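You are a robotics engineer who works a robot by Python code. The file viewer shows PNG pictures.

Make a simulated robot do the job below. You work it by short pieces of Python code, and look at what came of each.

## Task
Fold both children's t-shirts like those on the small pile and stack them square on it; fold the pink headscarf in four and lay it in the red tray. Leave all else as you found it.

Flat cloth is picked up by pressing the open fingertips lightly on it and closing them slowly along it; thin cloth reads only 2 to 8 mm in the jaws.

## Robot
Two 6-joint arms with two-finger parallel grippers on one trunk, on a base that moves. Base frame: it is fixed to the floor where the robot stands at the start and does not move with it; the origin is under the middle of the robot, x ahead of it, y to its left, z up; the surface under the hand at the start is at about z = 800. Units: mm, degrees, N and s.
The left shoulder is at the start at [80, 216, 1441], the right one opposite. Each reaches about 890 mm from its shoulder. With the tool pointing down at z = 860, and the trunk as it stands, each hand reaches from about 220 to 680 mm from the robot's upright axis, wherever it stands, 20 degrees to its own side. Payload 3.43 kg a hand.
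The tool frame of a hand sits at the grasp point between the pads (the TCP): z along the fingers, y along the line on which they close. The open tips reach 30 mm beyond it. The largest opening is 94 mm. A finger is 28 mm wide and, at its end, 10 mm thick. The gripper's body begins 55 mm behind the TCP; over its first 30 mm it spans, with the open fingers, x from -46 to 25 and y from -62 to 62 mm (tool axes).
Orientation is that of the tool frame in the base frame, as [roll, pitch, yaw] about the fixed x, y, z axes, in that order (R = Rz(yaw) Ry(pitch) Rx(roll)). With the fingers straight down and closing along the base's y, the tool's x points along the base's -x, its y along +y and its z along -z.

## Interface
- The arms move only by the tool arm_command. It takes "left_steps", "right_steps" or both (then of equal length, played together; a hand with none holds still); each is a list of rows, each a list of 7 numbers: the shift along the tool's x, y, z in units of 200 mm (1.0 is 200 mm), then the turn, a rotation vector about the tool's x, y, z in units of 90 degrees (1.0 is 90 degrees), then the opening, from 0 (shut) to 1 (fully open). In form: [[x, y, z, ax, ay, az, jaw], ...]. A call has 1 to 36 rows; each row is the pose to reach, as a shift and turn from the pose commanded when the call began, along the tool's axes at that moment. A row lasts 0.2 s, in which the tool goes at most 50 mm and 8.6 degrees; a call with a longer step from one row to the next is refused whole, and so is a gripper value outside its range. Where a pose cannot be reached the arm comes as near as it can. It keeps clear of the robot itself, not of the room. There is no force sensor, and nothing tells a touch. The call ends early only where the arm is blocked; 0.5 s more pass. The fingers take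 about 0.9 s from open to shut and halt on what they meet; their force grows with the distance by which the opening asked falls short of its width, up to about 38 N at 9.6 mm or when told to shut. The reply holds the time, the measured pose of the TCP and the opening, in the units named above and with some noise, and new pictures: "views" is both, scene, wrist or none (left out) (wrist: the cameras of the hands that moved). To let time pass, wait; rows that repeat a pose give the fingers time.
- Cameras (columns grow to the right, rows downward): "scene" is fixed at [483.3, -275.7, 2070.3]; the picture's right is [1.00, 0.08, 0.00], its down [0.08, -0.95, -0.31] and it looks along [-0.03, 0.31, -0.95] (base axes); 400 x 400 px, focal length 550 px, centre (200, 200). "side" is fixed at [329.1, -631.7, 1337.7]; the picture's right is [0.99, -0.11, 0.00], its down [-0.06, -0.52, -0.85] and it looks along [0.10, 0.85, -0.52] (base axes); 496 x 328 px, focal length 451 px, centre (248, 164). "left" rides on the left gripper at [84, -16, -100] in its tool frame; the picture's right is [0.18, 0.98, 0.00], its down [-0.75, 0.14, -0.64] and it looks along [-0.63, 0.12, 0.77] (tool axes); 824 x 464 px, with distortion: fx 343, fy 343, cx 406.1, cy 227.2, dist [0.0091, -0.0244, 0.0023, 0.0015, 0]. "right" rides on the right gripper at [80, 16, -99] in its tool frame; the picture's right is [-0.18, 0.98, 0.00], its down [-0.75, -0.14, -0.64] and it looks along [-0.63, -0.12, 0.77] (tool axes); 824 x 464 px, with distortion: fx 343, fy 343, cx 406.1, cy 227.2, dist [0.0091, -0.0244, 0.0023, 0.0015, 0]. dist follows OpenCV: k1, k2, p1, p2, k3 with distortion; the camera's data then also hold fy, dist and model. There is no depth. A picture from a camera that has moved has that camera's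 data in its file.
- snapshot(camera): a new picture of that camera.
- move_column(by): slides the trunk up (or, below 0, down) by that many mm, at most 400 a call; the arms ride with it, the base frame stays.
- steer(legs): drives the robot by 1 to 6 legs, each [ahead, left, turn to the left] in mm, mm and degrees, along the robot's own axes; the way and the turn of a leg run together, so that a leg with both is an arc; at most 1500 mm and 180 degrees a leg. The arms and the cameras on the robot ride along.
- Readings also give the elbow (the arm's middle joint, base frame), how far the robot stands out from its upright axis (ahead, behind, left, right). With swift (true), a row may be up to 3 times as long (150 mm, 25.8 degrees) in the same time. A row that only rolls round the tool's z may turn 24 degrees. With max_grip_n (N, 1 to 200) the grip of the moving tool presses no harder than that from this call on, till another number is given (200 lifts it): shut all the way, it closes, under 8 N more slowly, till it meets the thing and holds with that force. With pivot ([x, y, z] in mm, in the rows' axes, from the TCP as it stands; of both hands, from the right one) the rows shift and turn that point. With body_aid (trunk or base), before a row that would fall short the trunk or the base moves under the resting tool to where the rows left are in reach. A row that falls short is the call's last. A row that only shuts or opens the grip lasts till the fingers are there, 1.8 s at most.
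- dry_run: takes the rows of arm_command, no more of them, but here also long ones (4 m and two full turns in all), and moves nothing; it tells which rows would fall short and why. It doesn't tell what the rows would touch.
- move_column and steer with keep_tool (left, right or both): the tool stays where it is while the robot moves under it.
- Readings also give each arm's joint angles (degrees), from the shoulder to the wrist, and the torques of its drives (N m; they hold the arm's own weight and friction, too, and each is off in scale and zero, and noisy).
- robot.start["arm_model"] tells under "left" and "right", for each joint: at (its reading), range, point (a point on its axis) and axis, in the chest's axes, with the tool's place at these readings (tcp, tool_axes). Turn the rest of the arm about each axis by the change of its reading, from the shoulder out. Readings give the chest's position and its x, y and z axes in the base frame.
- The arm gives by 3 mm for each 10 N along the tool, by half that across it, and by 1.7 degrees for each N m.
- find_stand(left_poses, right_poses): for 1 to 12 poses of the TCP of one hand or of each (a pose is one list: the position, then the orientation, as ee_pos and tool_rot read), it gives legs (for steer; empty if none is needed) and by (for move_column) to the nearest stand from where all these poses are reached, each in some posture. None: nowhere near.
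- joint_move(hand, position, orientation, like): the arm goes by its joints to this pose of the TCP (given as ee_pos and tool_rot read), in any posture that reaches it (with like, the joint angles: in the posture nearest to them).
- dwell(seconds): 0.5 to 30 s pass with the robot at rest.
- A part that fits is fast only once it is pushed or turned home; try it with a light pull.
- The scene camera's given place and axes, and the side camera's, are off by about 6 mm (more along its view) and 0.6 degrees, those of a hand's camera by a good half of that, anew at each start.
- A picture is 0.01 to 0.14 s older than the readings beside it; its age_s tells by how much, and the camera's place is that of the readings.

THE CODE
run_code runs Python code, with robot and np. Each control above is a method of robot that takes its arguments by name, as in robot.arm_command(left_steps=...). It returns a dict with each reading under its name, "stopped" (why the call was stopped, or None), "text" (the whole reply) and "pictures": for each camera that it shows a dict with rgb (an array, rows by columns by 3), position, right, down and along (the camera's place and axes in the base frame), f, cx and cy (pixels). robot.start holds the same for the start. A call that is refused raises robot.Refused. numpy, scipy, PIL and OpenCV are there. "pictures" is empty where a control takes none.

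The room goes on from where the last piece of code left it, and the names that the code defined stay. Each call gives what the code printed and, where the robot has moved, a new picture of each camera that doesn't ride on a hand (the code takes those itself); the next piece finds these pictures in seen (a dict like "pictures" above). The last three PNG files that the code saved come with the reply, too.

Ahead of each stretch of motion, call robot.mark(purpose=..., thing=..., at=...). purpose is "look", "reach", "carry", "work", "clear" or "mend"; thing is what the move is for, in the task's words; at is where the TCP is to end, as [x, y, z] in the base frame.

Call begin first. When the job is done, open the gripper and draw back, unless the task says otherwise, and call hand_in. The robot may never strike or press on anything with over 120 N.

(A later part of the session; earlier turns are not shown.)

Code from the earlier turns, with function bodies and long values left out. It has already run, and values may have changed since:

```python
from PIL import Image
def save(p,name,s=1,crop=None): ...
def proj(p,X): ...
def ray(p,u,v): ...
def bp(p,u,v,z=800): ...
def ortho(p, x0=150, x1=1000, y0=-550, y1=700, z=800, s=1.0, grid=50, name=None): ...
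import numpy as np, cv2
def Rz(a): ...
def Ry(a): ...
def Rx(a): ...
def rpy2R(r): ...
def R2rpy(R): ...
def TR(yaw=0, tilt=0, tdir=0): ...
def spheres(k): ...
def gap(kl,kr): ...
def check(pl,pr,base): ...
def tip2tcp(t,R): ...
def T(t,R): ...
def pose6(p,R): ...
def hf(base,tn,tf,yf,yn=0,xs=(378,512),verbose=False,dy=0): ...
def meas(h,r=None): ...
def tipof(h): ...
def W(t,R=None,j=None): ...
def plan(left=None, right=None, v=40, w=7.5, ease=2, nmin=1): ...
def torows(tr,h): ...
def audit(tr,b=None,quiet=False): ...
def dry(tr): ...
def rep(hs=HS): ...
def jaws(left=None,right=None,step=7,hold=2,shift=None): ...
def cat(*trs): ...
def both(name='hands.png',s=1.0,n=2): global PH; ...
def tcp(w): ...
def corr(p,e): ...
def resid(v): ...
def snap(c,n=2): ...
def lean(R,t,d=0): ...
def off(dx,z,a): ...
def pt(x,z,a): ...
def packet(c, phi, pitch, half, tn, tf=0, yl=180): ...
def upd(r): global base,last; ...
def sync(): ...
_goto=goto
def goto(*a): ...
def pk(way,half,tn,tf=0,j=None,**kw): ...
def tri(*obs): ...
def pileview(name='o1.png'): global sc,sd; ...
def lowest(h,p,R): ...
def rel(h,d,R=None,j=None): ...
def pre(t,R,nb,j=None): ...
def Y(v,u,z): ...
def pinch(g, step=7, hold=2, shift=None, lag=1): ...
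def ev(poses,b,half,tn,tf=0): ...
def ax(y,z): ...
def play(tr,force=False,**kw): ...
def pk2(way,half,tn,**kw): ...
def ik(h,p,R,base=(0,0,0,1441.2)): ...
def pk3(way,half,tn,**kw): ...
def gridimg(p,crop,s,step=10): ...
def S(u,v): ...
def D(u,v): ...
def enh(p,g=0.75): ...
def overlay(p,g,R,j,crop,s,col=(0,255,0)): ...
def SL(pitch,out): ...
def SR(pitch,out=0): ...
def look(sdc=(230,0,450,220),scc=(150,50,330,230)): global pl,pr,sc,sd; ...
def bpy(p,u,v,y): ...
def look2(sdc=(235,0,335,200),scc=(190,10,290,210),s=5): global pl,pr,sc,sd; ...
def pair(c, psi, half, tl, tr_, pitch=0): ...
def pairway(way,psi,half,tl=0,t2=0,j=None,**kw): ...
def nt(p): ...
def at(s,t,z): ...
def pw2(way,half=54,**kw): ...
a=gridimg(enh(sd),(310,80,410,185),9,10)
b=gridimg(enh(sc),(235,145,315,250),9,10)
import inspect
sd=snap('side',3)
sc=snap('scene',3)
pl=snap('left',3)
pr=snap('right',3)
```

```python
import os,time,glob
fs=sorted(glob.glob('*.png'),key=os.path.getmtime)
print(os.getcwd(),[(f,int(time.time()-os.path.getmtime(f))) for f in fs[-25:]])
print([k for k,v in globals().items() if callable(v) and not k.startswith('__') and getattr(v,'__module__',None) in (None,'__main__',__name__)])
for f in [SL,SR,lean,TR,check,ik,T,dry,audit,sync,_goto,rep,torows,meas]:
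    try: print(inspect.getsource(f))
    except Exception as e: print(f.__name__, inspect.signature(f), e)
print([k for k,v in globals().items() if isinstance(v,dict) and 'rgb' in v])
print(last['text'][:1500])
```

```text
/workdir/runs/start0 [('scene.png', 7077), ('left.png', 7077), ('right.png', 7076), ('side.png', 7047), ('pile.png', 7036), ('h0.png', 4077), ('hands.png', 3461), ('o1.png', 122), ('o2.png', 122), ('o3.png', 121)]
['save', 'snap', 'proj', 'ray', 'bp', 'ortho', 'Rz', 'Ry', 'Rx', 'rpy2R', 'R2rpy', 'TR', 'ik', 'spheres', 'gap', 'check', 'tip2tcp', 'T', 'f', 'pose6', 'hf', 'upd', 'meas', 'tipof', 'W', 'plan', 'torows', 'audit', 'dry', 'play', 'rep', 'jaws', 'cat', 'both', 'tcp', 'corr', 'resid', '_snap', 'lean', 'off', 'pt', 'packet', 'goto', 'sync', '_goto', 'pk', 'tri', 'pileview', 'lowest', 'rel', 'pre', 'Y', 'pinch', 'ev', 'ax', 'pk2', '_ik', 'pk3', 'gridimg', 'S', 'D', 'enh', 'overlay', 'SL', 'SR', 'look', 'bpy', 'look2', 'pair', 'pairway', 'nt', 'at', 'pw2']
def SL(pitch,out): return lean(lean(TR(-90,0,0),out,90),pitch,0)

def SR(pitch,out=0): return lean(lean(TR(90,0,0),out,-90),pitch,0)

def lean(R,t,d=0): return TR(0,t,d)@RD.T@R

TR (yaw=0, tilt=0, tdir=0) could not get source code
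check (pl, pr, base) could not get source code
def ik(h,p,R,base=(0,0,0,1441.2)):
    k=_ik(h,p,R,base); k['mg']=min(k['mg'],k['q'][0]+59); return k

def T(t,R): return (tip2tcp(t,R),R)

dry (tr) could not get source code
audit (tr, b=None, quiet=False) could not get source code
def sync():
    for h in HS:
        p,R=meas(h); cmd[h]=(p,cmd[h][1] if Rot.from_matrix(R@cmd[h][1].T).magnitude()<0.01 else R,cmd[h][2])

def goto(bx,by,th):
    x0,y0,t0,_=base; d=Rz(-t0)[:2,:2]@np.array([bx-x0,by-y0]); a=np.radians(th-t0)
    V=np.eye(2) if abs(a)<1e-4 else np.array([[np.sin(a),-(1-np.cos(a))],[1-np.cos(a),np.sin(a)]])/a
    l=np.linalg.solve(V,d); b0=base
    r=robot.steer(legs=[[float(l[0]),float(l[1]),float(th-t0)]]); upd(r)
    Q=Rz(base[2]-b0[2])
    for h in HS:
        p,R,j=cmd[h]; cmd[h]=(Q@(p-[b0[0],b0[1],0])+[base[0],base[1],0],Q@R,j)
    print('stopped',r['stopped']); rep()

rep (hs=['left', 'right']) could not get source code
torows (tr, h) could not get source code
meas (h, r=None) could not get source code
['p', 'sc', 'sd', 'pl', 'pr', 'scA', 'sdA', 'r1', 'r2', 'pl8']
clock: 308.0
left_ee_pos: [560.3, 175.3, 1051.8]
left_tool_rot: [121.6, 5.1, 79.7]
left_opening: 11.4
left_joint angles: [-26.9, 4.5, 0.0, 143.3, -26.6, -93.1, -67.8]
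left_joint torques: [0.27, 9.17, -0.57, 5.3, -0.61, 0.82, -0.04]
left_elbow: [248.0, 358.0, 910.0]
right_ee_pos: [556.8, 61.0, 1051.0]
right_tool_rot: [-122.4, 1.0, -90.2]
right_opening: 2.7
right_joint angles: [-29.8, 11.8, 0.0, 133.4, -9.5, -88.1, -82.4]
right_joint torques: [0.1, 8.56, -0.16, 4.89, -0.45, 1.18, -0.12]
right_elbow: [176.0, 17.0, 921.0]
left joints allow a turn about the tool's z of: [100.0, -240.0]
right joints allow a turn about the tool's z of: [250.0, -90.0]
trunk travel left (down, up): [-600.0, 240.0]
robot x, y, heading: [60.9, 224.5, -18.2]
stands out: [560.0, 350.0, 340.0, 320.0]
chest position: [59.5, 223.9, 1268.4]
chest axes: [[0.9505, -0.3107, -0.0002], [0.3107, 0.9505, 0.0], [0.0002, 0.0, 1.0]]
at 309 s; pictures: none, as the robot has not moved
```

```python
save(enh(sc),'o1.png',2.5)
save(enh(sd),'o2.png',2.2)
def ck(c,psi,half,tl,t2,pi,b=None):
    l,r_=pair(c,psi,half,tl,t2,pi)
    return check(T(*l),T(*r_),b or base)
print(ck([585,115,1035],88,54,10,2,58))
for tz in (1268,1380,1480):
  for psi in (0,15,30,45,60,72):
    print(tz,psi,ck([520,250,803],psi,54,0,12,0,(base[0],base[1],base[2],tz)))
```

```text
(np.float64(3.8422033643817315), np.float64(13.743442516691772), np.float64(29.217311021346433))
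1268 0 (np.float64(-3.4124674082640354), np.float64(4.5805648529092196), np.float64(-36.340701780998764))
1268 15 (np.float64(-3.7571452314095524), np.float64(7.789472075495254), np.float64(-13.79446789054795))
1268 30 (np.float64(-4.2022962933071), np.float64(10.257402238570805), np.float64(11.85148514862756))
1268 45 (np.float64(-4.696518136369491), np.float64(9.911063588142497), np.float64(29.305375602094884))
1268 60 (np.float64(-5.184855165854216), np.float64(9.031165984085888), np.float64(29.305375602094912))
1268 72 (np.float64(-5.537221934405153), np.float64(8.126710501425308), np.float64(29.305375602094898))
1380 0 (np.float64(14.495017383390064), np.float64(4.5805648529092196), np.float64(-20.459965484263044))
1380 15 (np.float64(15.813549910242884), np.float64(7.789472075495254), np.float64(11.360264015748598))
1380 30 (np.float64(15.479051543841933), np.float64(11.422709780190353), np.float64(29.30537560209487))
1380 45 (np.float64(15.130512318243191), np.float64(15.040619150566727), np.float64(29.305375602094884))
1380 60 (np.float64(14.817925238030512), np.float64(18.208010179585123), np.float64(29.305375602094912))
1380 72 (np.float64(14.621171142319355), np.float64(20.201651542379828), np.float64(29.305375602094898))
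1480 0 (np.float64(14.495017383390064), np.float64(4.5805648529092196), np.float64(-15.982388344089244))
1480 15 (np.float64(27.724616102895595), np.float64(7.789472075495254), np.float64(13.974897881149744))
1480 30 (np.float64(33.98628679056526), np.float64(11.422709780190353), np.float64(29.30537560209487))
1480 45 (np.float64(33.52770621893292), np.float64(15.040619150566727), np.float64(29.305375602094884))
1480 60 (np.float64(33.11259019955166), np.float64(18.208010179585123), np.float64(29.305375602094912))
1480 72 (np.float64(32.84322878260241), np.float64(20.201651542379828), np.float64(29.305375602094898))
at 309 s; pictures: o1.png, o2.png
```

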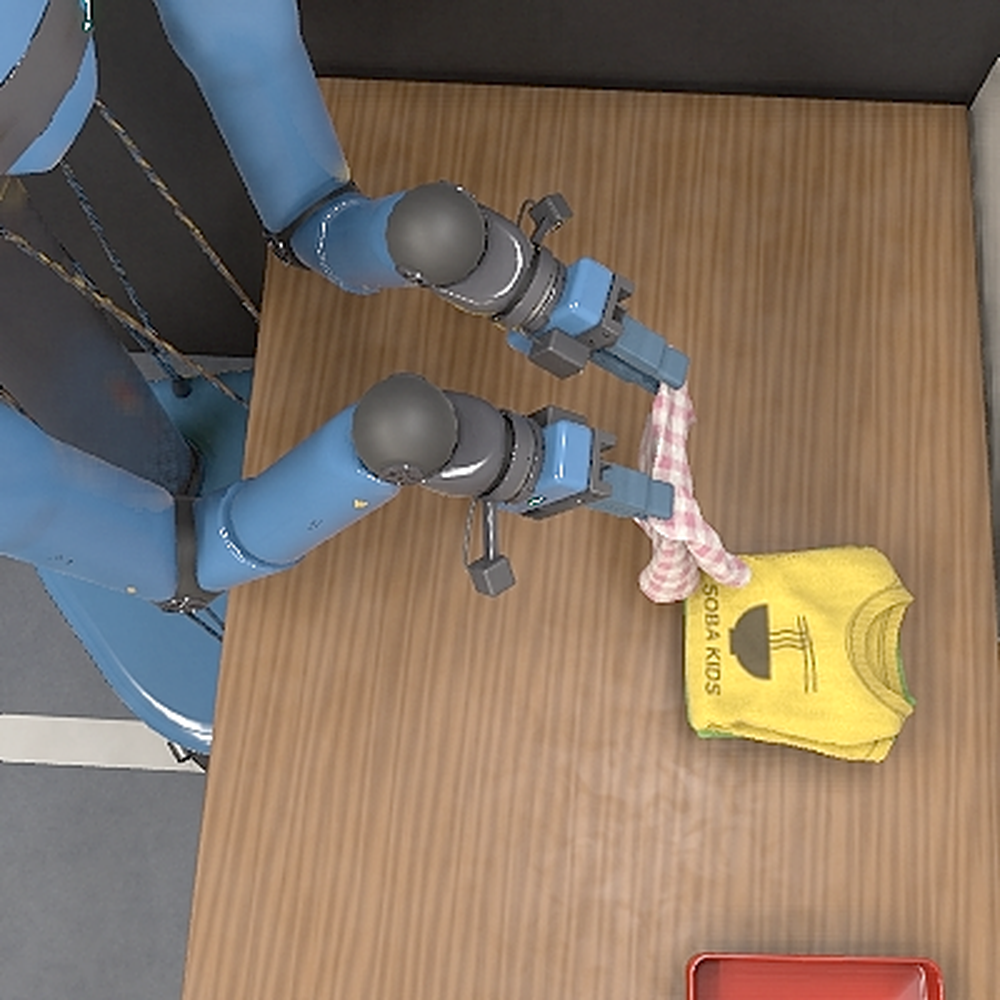

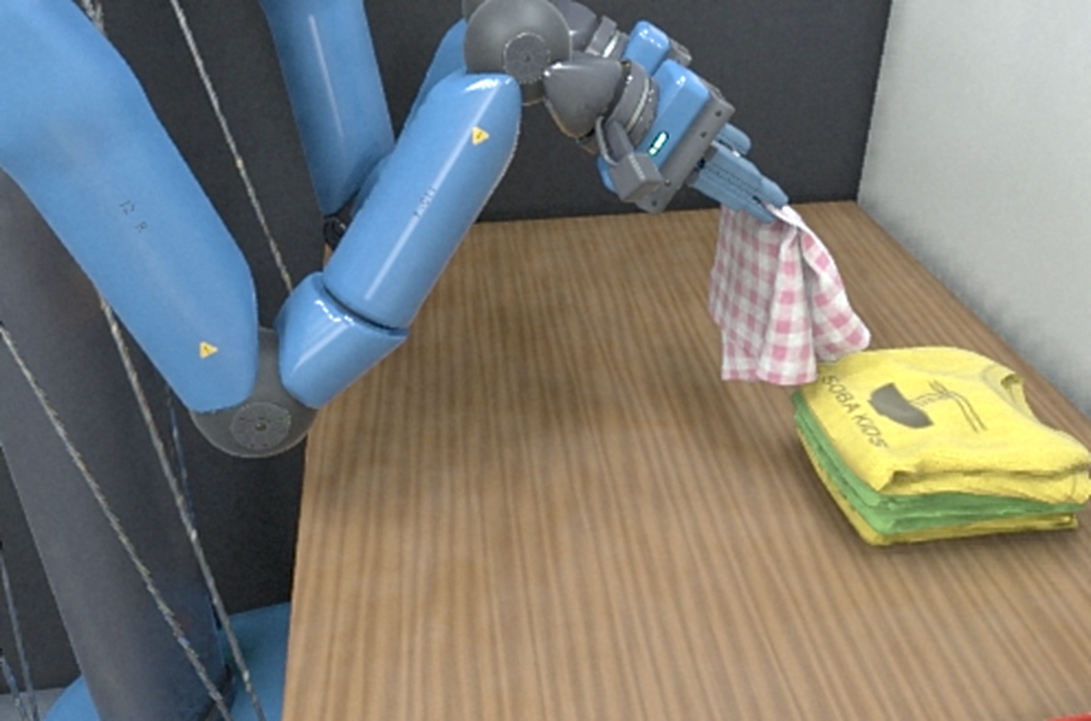

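```python
def ckp(c,psi,half,tl,t2,pi,tz,b=None):
    b=b or base
    return np.round(ck(c,psi,half,tl,t2,pi,(b[0],b[1],b[2],tz))).astype(int).tolist()
for tz in (1400,1440,1480):
    print('trunk',tz)
    print(' lay',ckp([600,290,955],60,54,10,2,55,tz),ckp([560,270,900],60,54,10,2,45,tz),ckp([490,240,825],60,54,10,2,25,tz))
    for psi in (110,120,128):
        a=np.radians(psi-90);u=np.array([np.cos(a),np.sin(a),0]);H=np.array([600,330,0])
        print(' drape',psi,[ckp(H+u*d+[0,0,z],psi,150,0,0,pi,tz) for d,z,pi in ((20,1140,55),(0,1110,50),(-100,1020,35),(-170,955,20),(-60,870,10),(0,806,0))])
        print('   ridge',ckp(H-80*u+[0,0,803],psi-90,54,0,12,0,tz))
```

```text
trunk 1400
 lay [31, -5, 29] [32, -3, 29] [35, 2, 29]
 drape 110 [[-8, 23, 200], [-8, 23, 200], [-8, 23, 200], [-3, 14, 200], [17, 23, 200], [18, -18, 200]]
   ridge [19, 4, 3]
 drape 120 [[-9, 26, 200], [-9, 26, 200], [-7, 24, 200], [-2, 15, 200], [17, 24, 200], [17, -29, 200]]
   ridge [19, 8, 26]
 drape 128 [[-9, 28, 200], [-8, 28, 199], [-4, 24, 193], [1, 15, 181], [16, 18, 196], [17, -38, 200]]
   ridge [19, 11, 29]
trunk 1440
 lay [28, -5, 29] [34, -3, 29] [43, 2, 29]
 drape 110 [[-4, 23, 200], [-3, 23, 200], [-1, 23, 200], [4, 21, 200], [25, 23, 200], [25, -28, 200]]
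   ridge [25, 4, 2]
 drape 120 [[-5, 26, 200], [-4, 26, 200], [-1, 28, 200], [5, 21, 200], [24, 18, 200], [25, -39, 200]]
   ridge [26, 8, 26]
 drape 128 [[-4, 28, 198], [-3, 28, 197], [2, 30, 188], [7, 22, 183], [23, 8, 197], [25, -48, 200]]
   ridge [26, 11, 29]
trunk 1480
 lay [22, -5, 29] [29, -3, 29] [51, 2, 29]
 drape 110 [[1, 23, 200], [3, 23, 200], [5, 23, 200], [11, 23, 200], [32, 19, 200], [32, -40, 200]]
   ridge [25, 4, 6]
 drape 120 [[0, 26, 200], [2, 26, 200], [6, 28, 200], [12, 28, 200], [31, 7, 200], [32, -50, 200]]
   ridge [34, 8, 28]
 drape 128 [[1, 28, 195], [2, 28, 194], [8, 31, 185], [14, 28, 181], [30, -3, 199], [32, -59, 200]]
   ridge [34, 11, 29]
at 309 s; pictures: none, as the robot has not moved
```

```python
for w_ in (([585,240,985],72,55),([585,250,955],70,55),([560,230,910],70,48),([500,180,830],70,28)):
    print(w_,ckp(w_[0],w_[1],54,10,2,w_[2],1450))
```

```text
([585, 240, 985], 72, 55) [27, 3, 29]
([585, 250, 955], 70, 55) [33, 1, 29]
([560, 230, 910], 70, 48) [36, 3, 29]
([500, 180, 830], 70, 28) [44, 13, 29]
at 309 s; pictures: none, as the robot has not moved
```

```python
robot.mark(purpose='mend',thing='pink headscarf',at=[480,215,860])
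r=robot.move_column(by=180);upd(r);sync();print(r['stopped'],base,tipof('left'),tipof('right'))
tr=pw2([([572,255,1075],80,56,10,2),([570,290,985],78,55,10,2)],v=40)
audit(tr);play(tr)
look2((225,30,385,230),(170,0,330,200),4)
```

```text
None (59.8, 223.8, -18.2, 1448.6) [ 585.25786039  169.11932367 1215.743942  ] [ 582.84699509   61.65899443 1215.11210645]
rows 10 margins L,R,gap [ 0. -2. 29.] at [2 9 0]
Traceback (most recent call last):
  File "code158", line 4, in <module>
    audit(tr);play(tr)
              ~~~~^^^^
  File "code59", line 8, in play
    if 'every row is in reach' not in d and not force: raise RuntimeError('dry run: '+d)
                                                       ^^^^^^^^^^^^^^^^^^^^^^^^^^^^^^^^^
RuntimeError: dry run: left hand would fall short: row 9, 10 (row 9: the arm would meet the robot's body; short by 17.0 mm and 0.0 degrees; the last pose is in reach with the trunk moved by -100.0 mm; with body_aid the robot looks for a place from which the rows are in reach)
right hand would fall short: row 7, 8, 9, 10 (row 7: the arm would meet the robot's body; short by 6.0 mm and 0.0 degrees; no clear posture reaches the last pose from here; it does with the base 0.0 mm ahead and 100.0 to the left; it does with the tool turned by [3.0, 15.0, 0.0] degrees about the base axes; with body_aid the robot looks for a place from which the rows are in reach)
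at 311 s; pictures: scene, side
```

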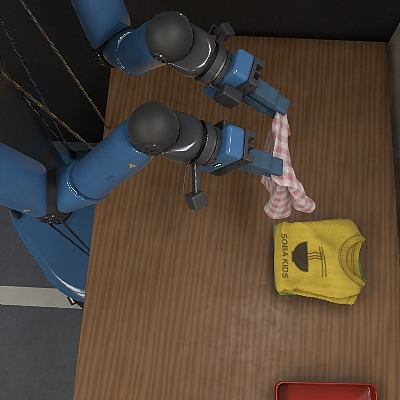

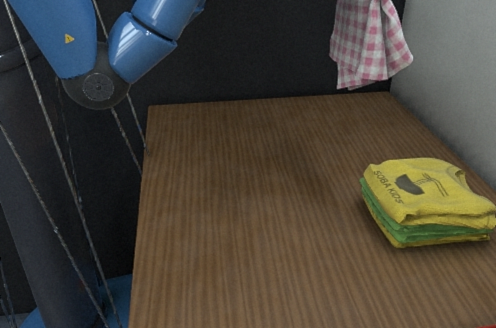

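```python
def dr(tr):
    rows={h+'_steps':torows(tr[h][:36],h) for h in tr}
    return robot.dry_run(**rows)['text'][:330]
for way in ([([610,240,1085],80,50,10,2),([630,280,985],78,42,10,2),([625,275,950],78,40,10,2),([590,245,900],78,32,10,2),([530,200,835],78,18,10,2)],
            [([620,250,1085],82,50,10,2),([650,295,985],80,45,10,2),([645,290,950],80,43,10,2),([610,260,900],80,35,10,2),([550,215,835],80,22,10,2)],
            [([600,240,1085],80,45,10,2),([610,280,985],78,35,10,2),([605,275,950],78,33,10,2),([570,245,900],78,25,10,2),([510,200,835],78,12,10,2)]):
    tr=pw2(way,v=40);audit(tr);print(dr(tr))
```

```text
rows 15 margins L,R,gap [ 2.  8. 29.] at [1 7 0]
every row is in reach
rows 15 margins L,R,gap [ 2.  7. 29.] at [1 8 0]
every row is in reach
rows 15 margins L,R,gap [ 2.  8. 29.] at [1 7 0]
every row is in reach
at 313 s; pictures: scene, side
```

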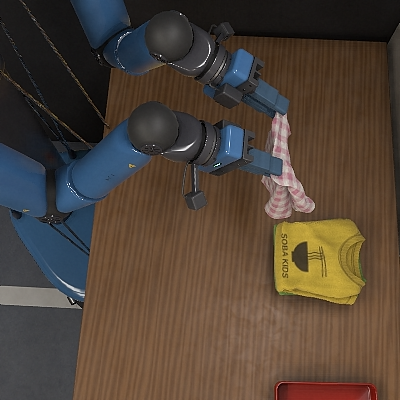

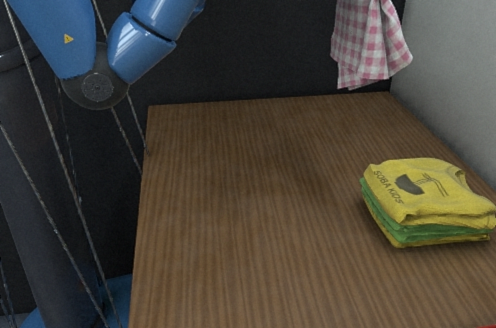

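```python
robot.mark(purpose='mend',thing='pink headscarf',at=[605,280,970])
tr=pw2([([610,240,1085],80,50,10,2),([630,282,985],78,42,10,2),([627,280,948],78,40,10,2)],v=40)
play(tr)
look2((280,60,400,210),(190,20,310,170),6)
```

```text
left tip [635.6 333.1 950. ] err [-1.1 -0.1  0.1] rot 0.3 open 11.7 tq [0.57, 7.04, -0.62, 7.33, 0.08, 0.87, -0.09]
right tip [615.6 226.2 949.4] err [ 0.2 -1.   1.1] rot 0.2 open 2.7 tq [1.5, 10.49, 0.11, 6.59, -0.58, 0.3, -0.13]
t 316.1 base (59.8, 224.1, -18.2, 1448.6)
at 316 s; pictures: scene, side, o1.png, o2.png
```

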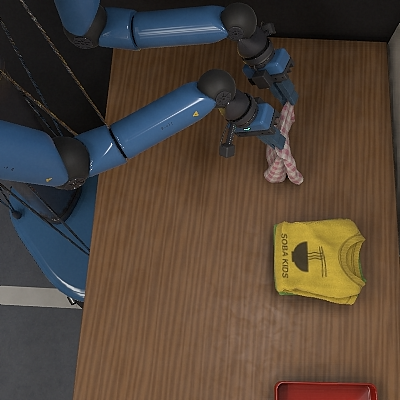

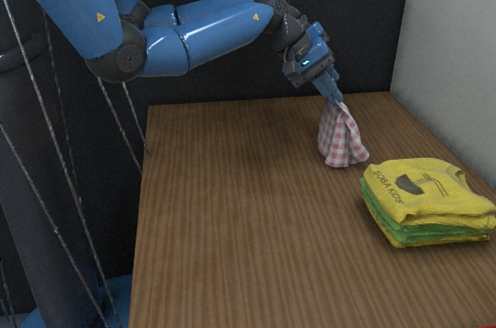

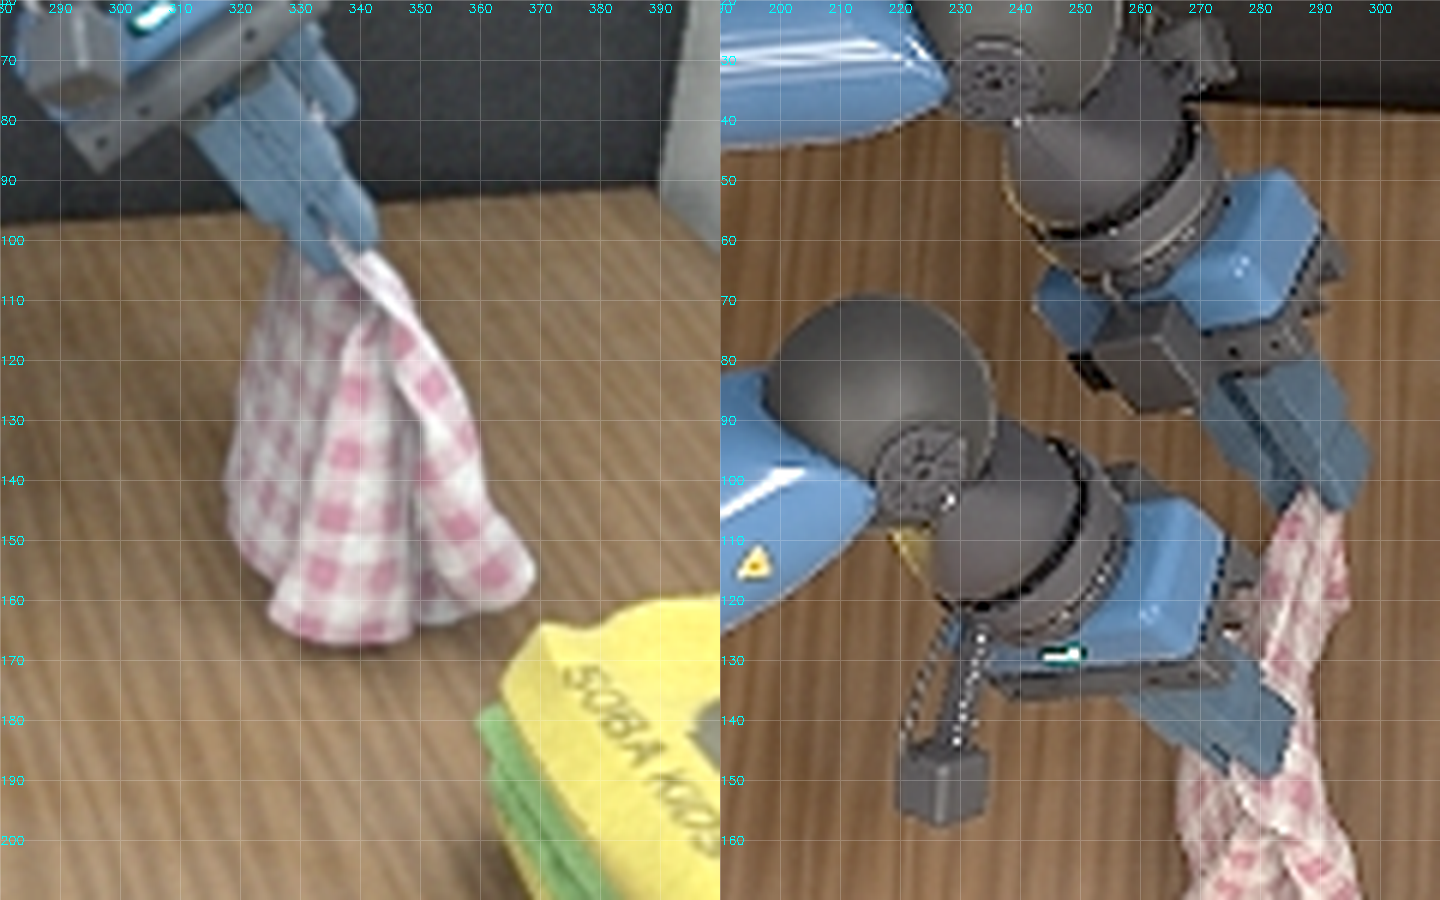

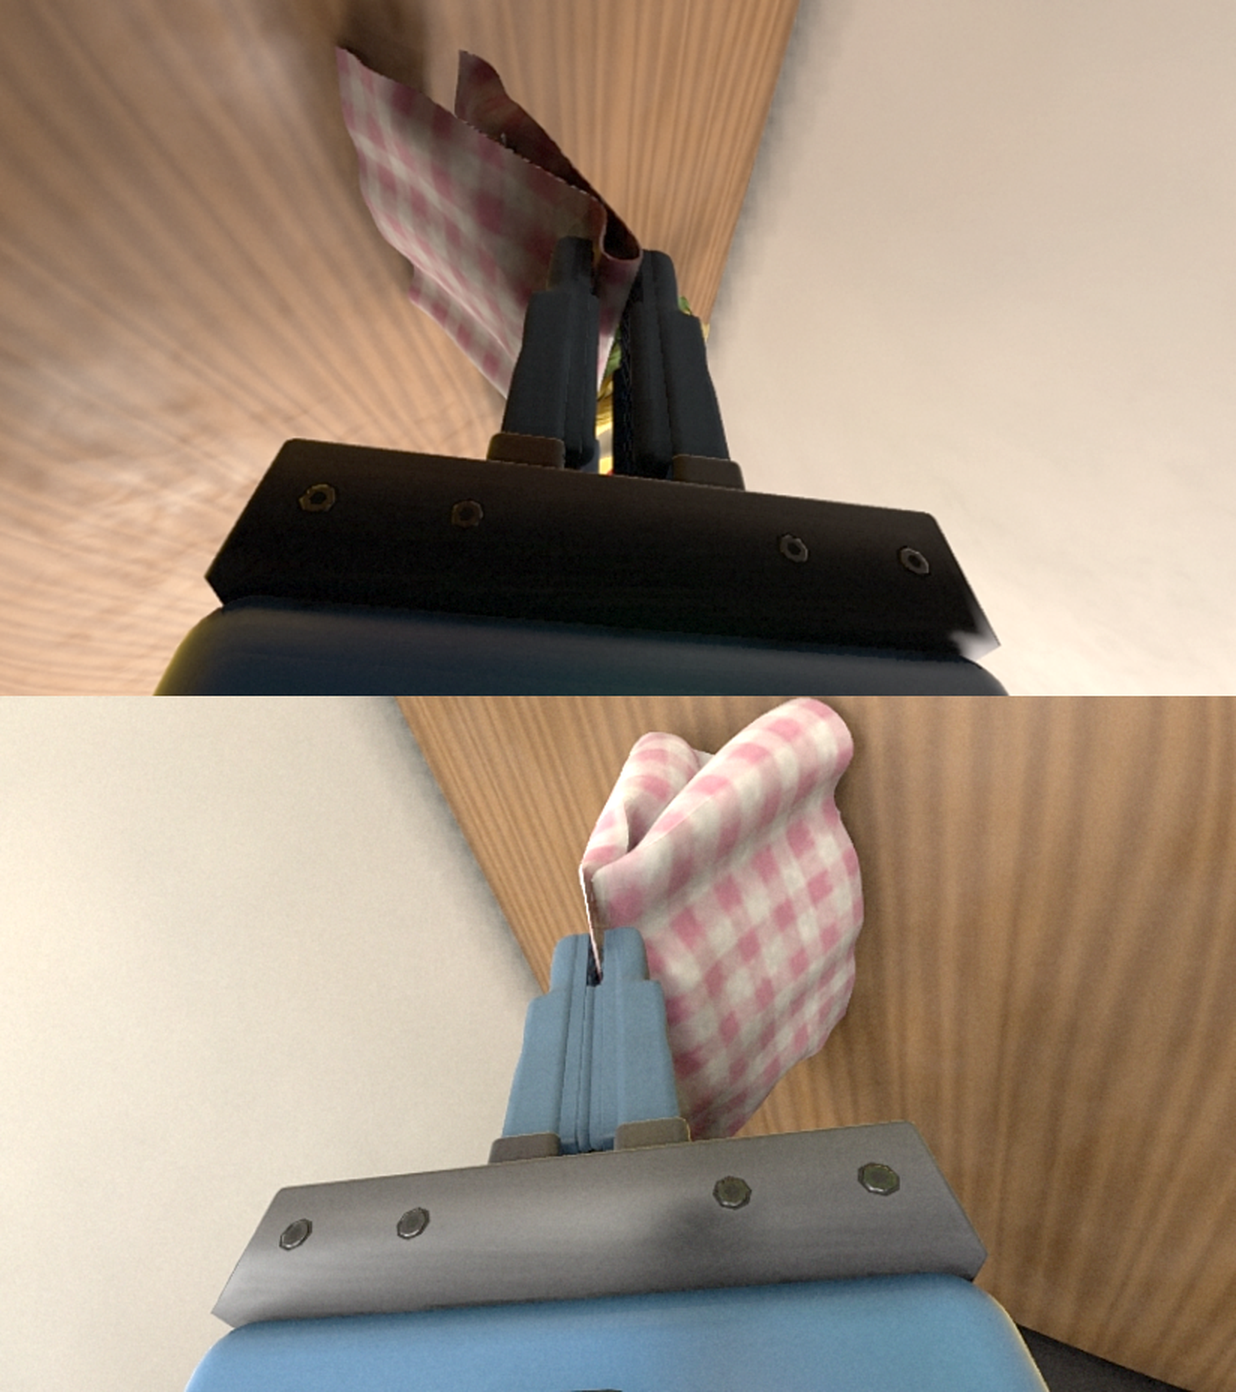

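```python
for nm,(u,v) in {'A':(225,29),'B':(307,34)}.items(): print(nm,[bp(pl,u,v,z).round().tolist() for z in (801,815,830)])
robot.mark(purpose='mend',thing='pink headscarf',at=[530,205,860])
tr=pw2([([622,276,930],78,38,10,2),([590,248,890],78,32,10,2),([535,205,830],78,18,10,2)],v=28)
play(tr)
look2((240,60,400,210),(190,30,330,180),5)
```

```text
A [[619.0, 345.0, 801.0], [617.0, 352.0, 815.0], [614.0, 359.0, 830.0]]
B [[668.0, 326.0, 801.0], [662.0, 334.0, 815.0], [657.0, 343.0, 830.0]]
left tip [544.7 258.3 832.8] err [-1.   0.2  0.5] rot 0.4 open 11.7 tq [-0.03, 6.49, -0.52, 6.65, -0.18, 0.51, -0.01]
right tip [523.5 151.4 831.5] err [-0.2 -0.8  1. ] rot 0.2 open 2.7 tq [1.26, 8.27, -0.13, 5.39, -0.36, 0.01, -0.1]
t 318.3 base (59.5, 224.1, -18.2, 1448.7)
at 318 s; pictures: scene, side, o1.png, o2.png
```

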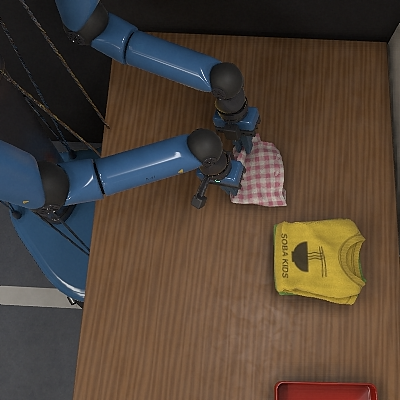

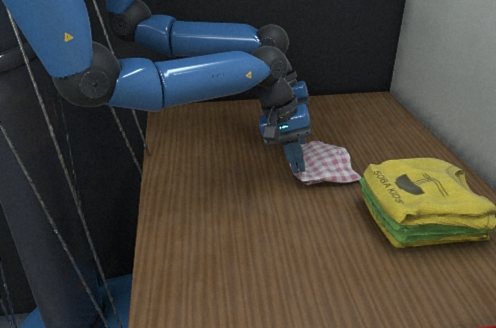

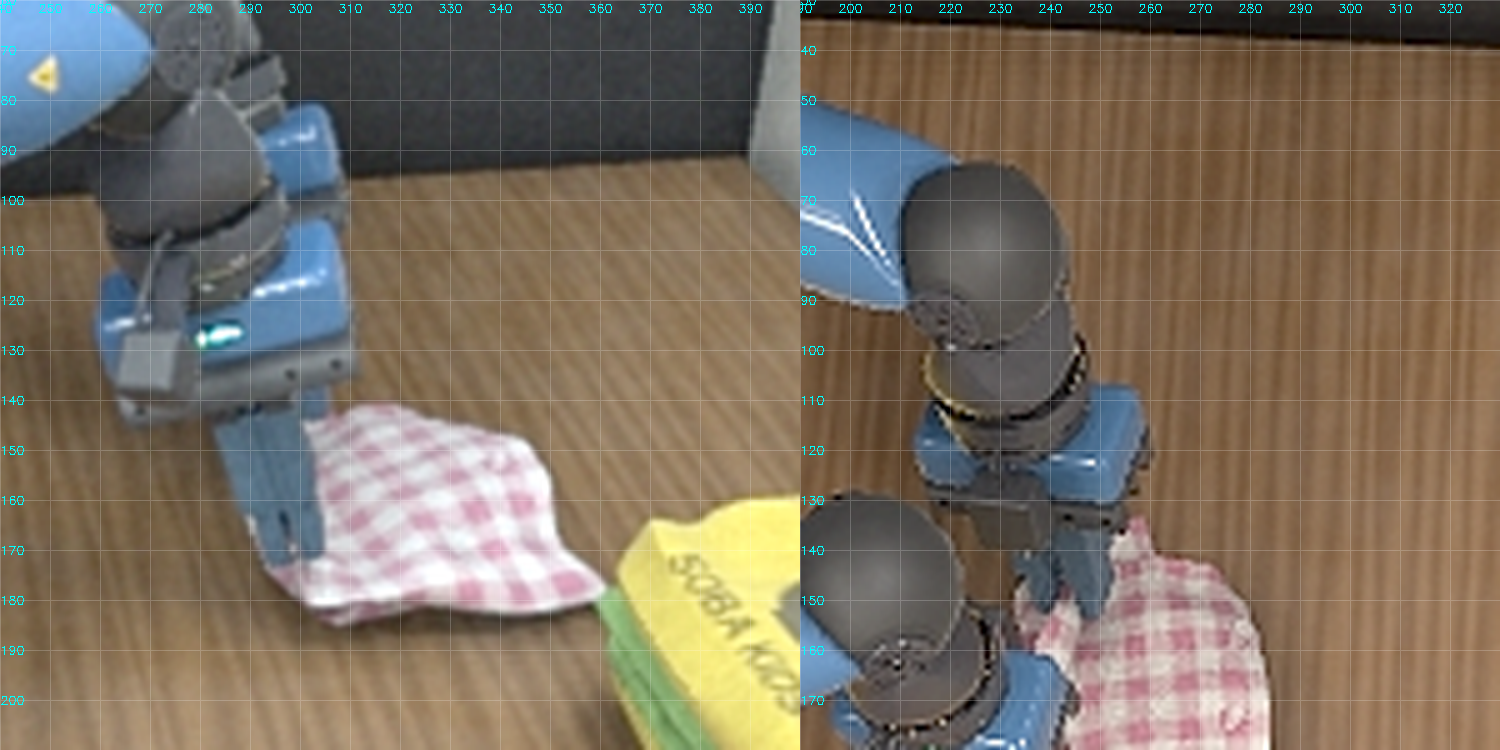

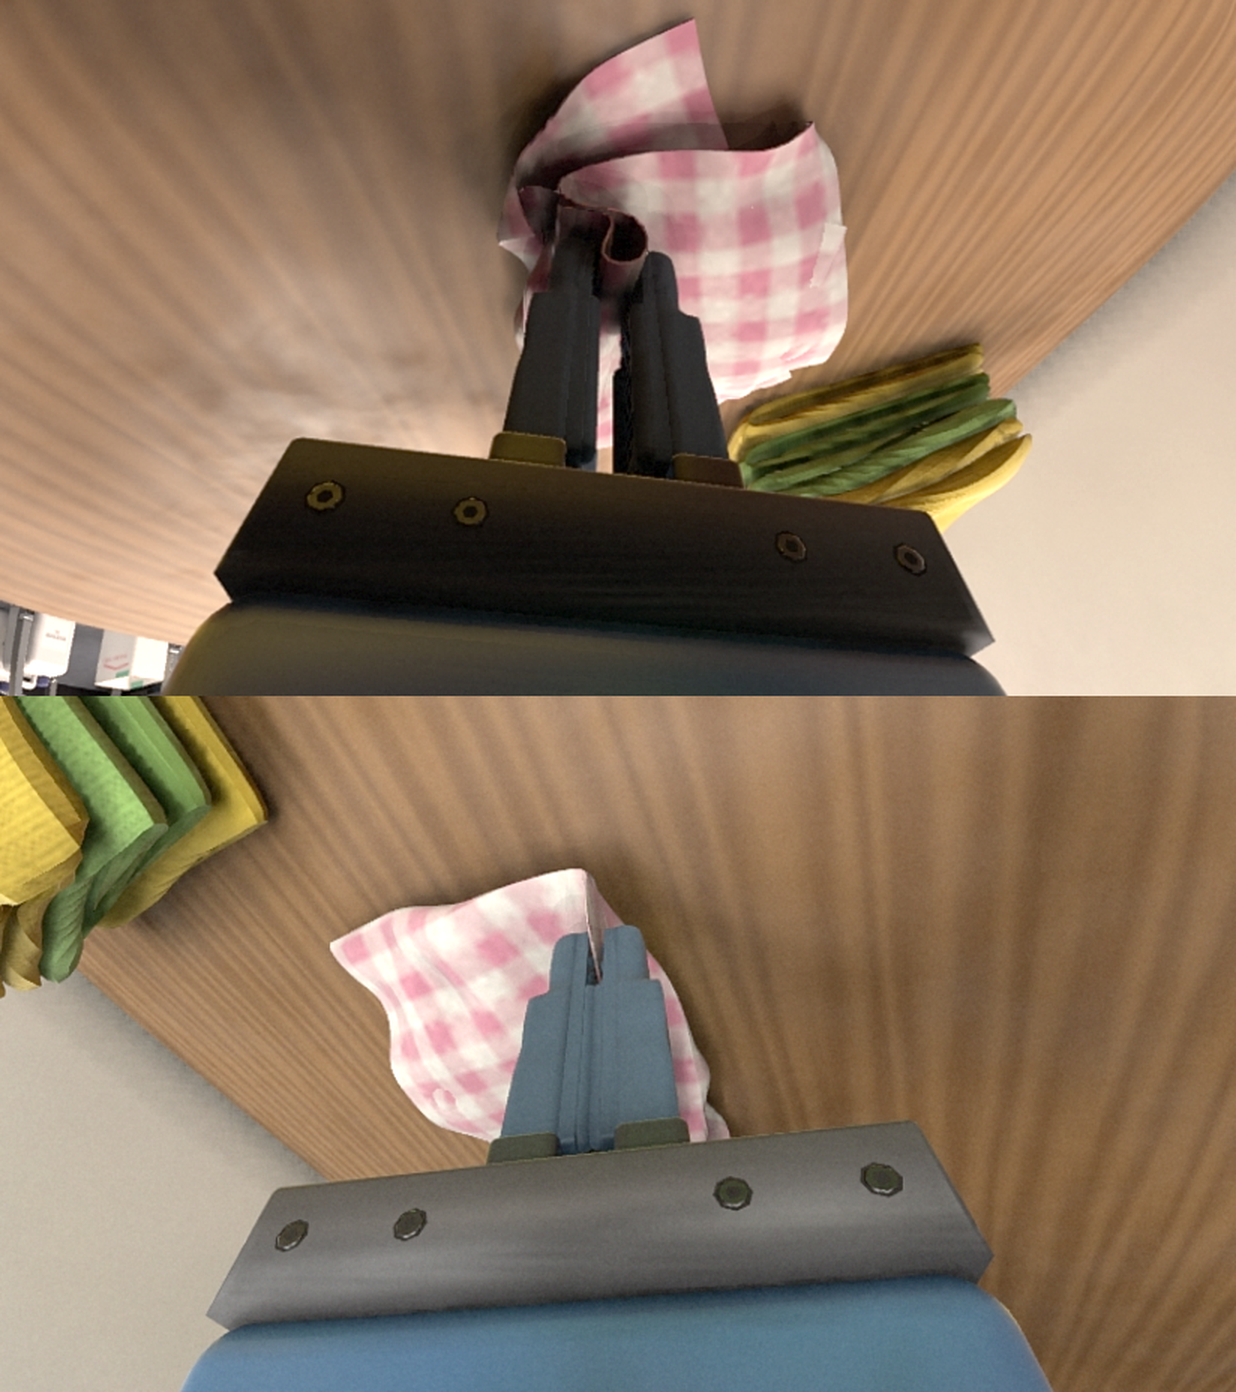

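```python
save(enh(pl,0.9),'o1.png',4.5,crop=(310,0,600,300))
save(enh(pr,1.1),'o2.png',4.5,crop=(200,90,500,310))
a=ortho(enh(pl,0.9),480,720,100,380,803,4,20);b=ortho(enh(sc,0.9),480,720,100,380,805,4,20)
Image.fromarray(np.hstack([a,b])).save('o3.png')
```

```text
at 318 s; pictures: o1.png, o2.png, o3.png
```

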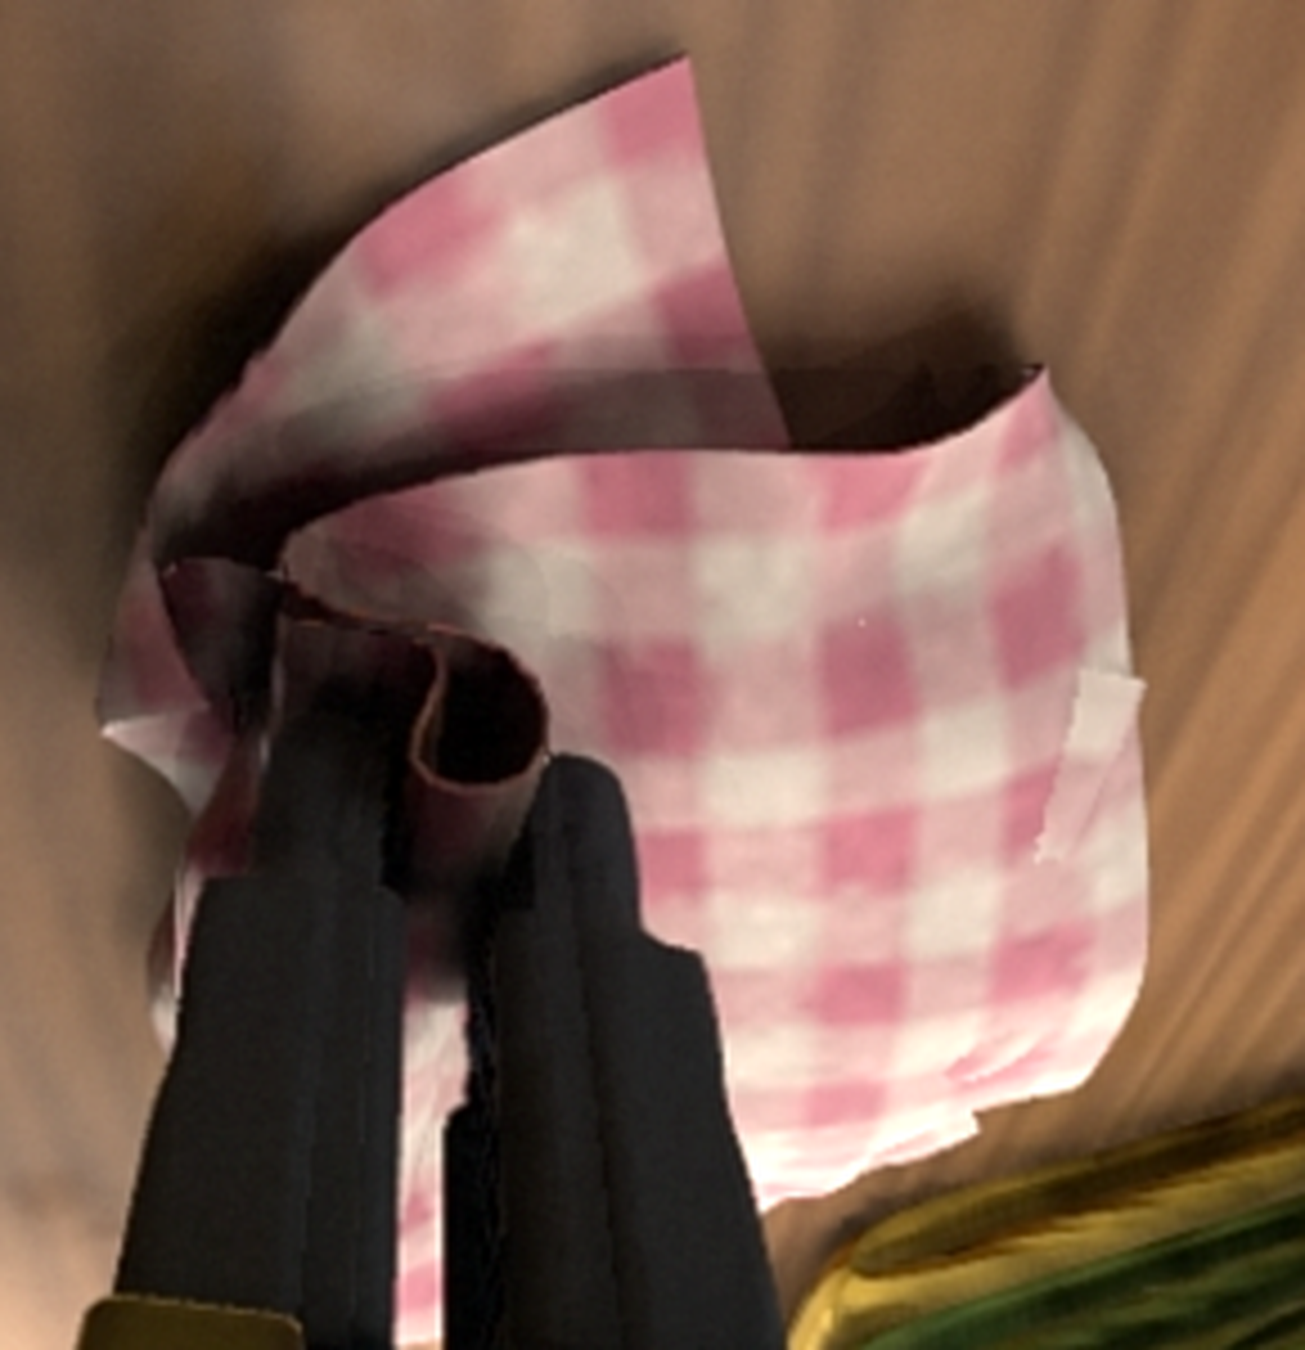

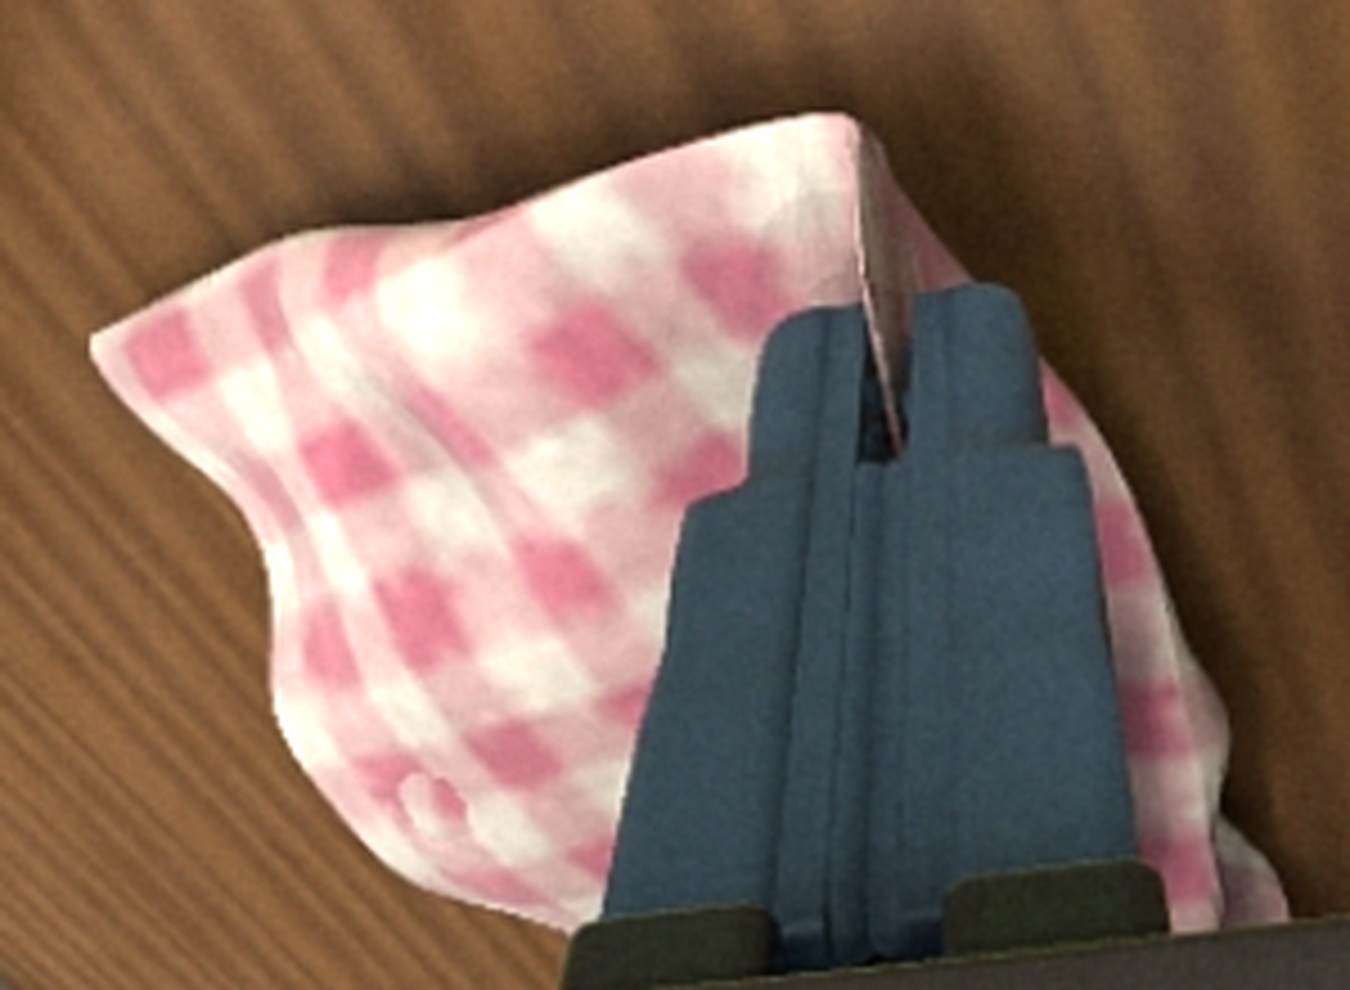

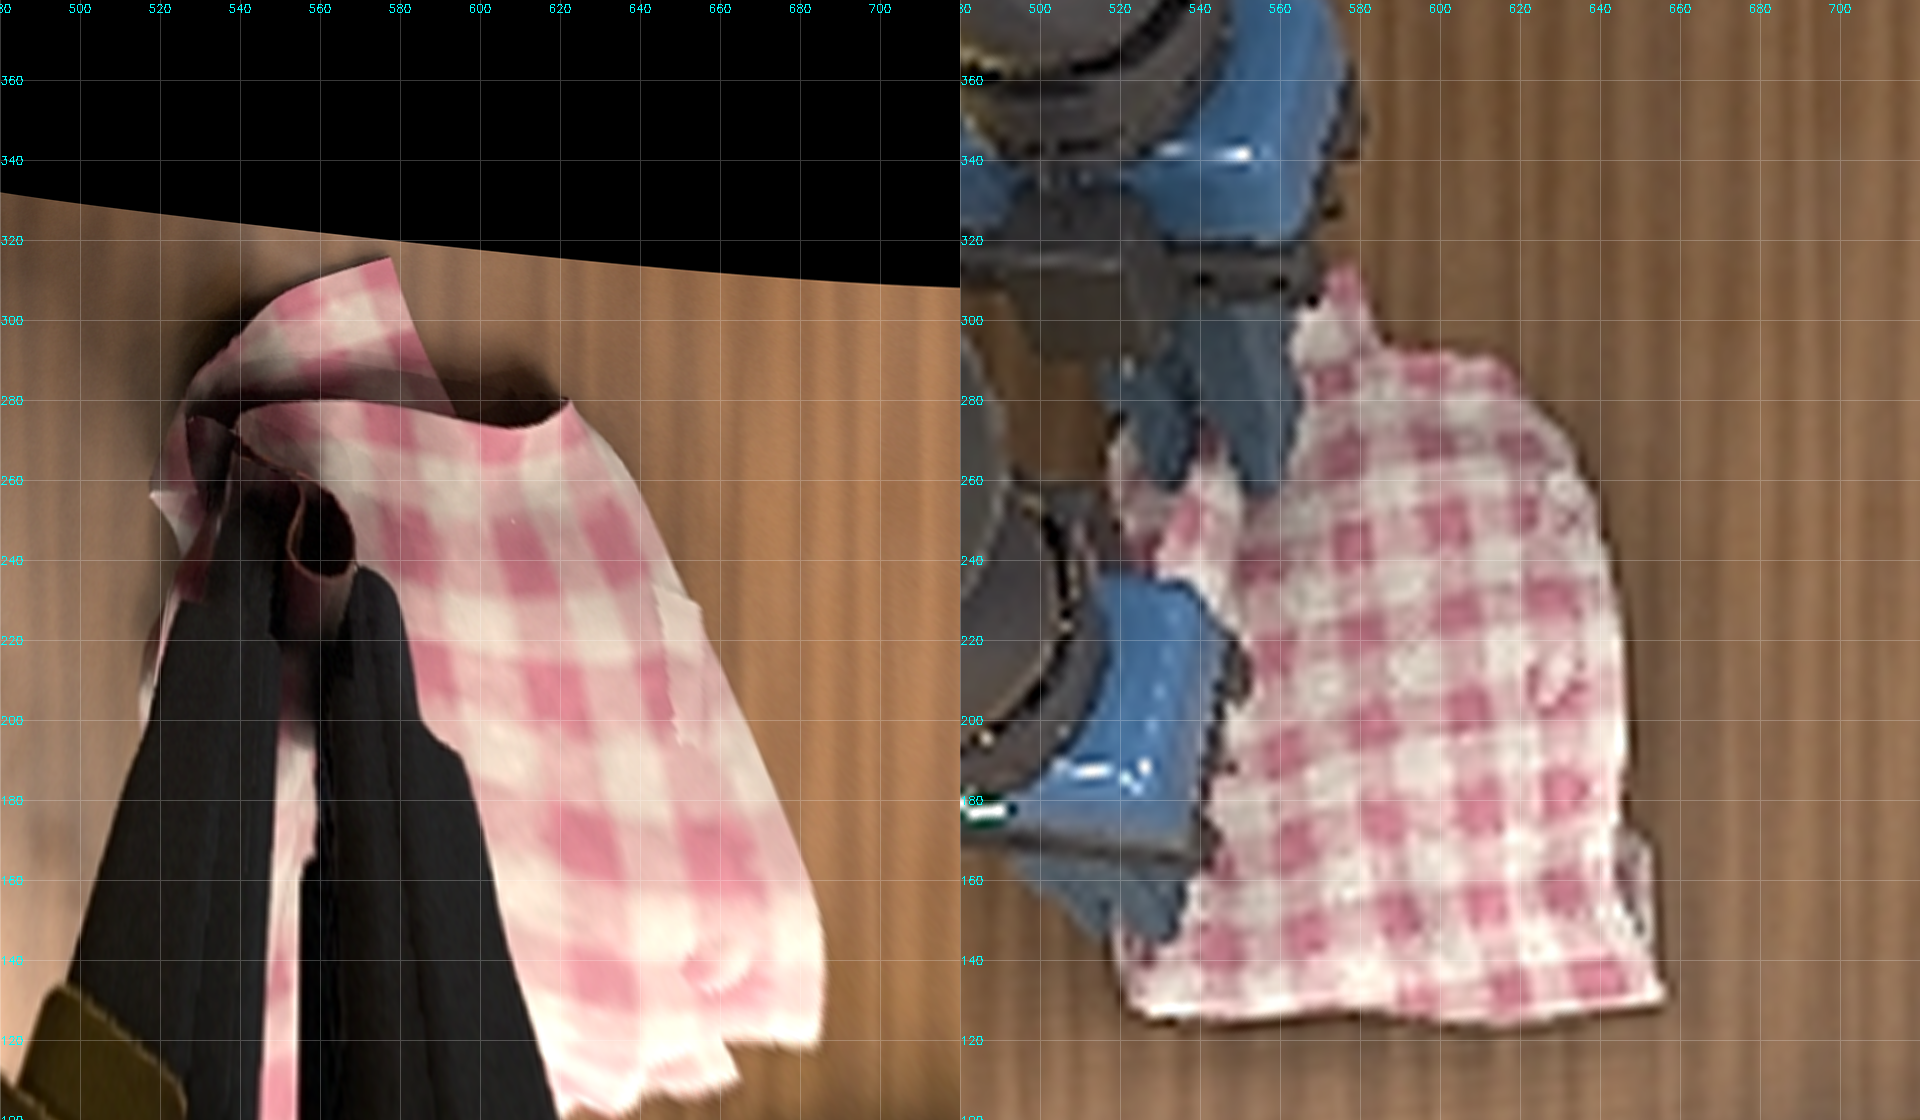

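```python
def RL(psi,pi=0,tl=0): return Rz(psi-90)@SL(pi,-tl)
def RR(psi,pi=0,t2=0): return Rz(psi-90)@SR(pi,-t2)
def tiltto(R,t,d): return lean(R,t,d)
# check lean convention
print(lean(RR(130),15,30)[:,2].round(2), RR(130,15)[:,2].round(2))
L=[rel('left',[-2,2,3],None,30),W([528,285,880],RL(62,10,8),40),W([490,400,905],RL(0,0,0),44)]
R=[rel('right',[-2,0,3],None,26),W([525,155,880],RR(85,14,2),36),W([612,262,885],RR(128,10,0),44)]
tr=plan(left=L,right=R,v=35,w=8);audit(tr);print(dr(tr))
for pi in (0,10):
    print(check(T(np.array([490,400,905.]),RL(0)),T(np.array([615,272,802.]),RR(128,pi)),base))
print(check(T(np.array([573,300,802.]),RL(-18)),T(np.array([660,160,860.]),RR(120,10)),base))
```

```text
[ 0.22  0.13 -0.97] [ 0.2   0.17 -0.97]
rows 13 margins L,R,gap [-7. 10. 34.] at [12 12  0]
left hand would fall short: row 12, 13 (row 12: joint 6 at its end (1 is at the shoulder); short by 5.0 mm and 3.0 degrees; no clear posture reaches the last pose from here; it does with the base 71.0 mm ahead and 71.0 to the left; it does with the tool turned by [15.0, 0.0, 0.0] degrees about the base axes; with body_aid the ro
(np.float64(-7.198586703533181), np.float64(-31.29903967075586), np.float64(80.22229011717238))
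(np.float64(-7.198586703533181), np.float64(-15.918292642369693), np.float64(85.6882572878498))
(np.float64(-5.684617716592044), np.float64(-0.5181060701334559), np.float64(56.25789683480356))
at 318 s; pictures: scene, side
```

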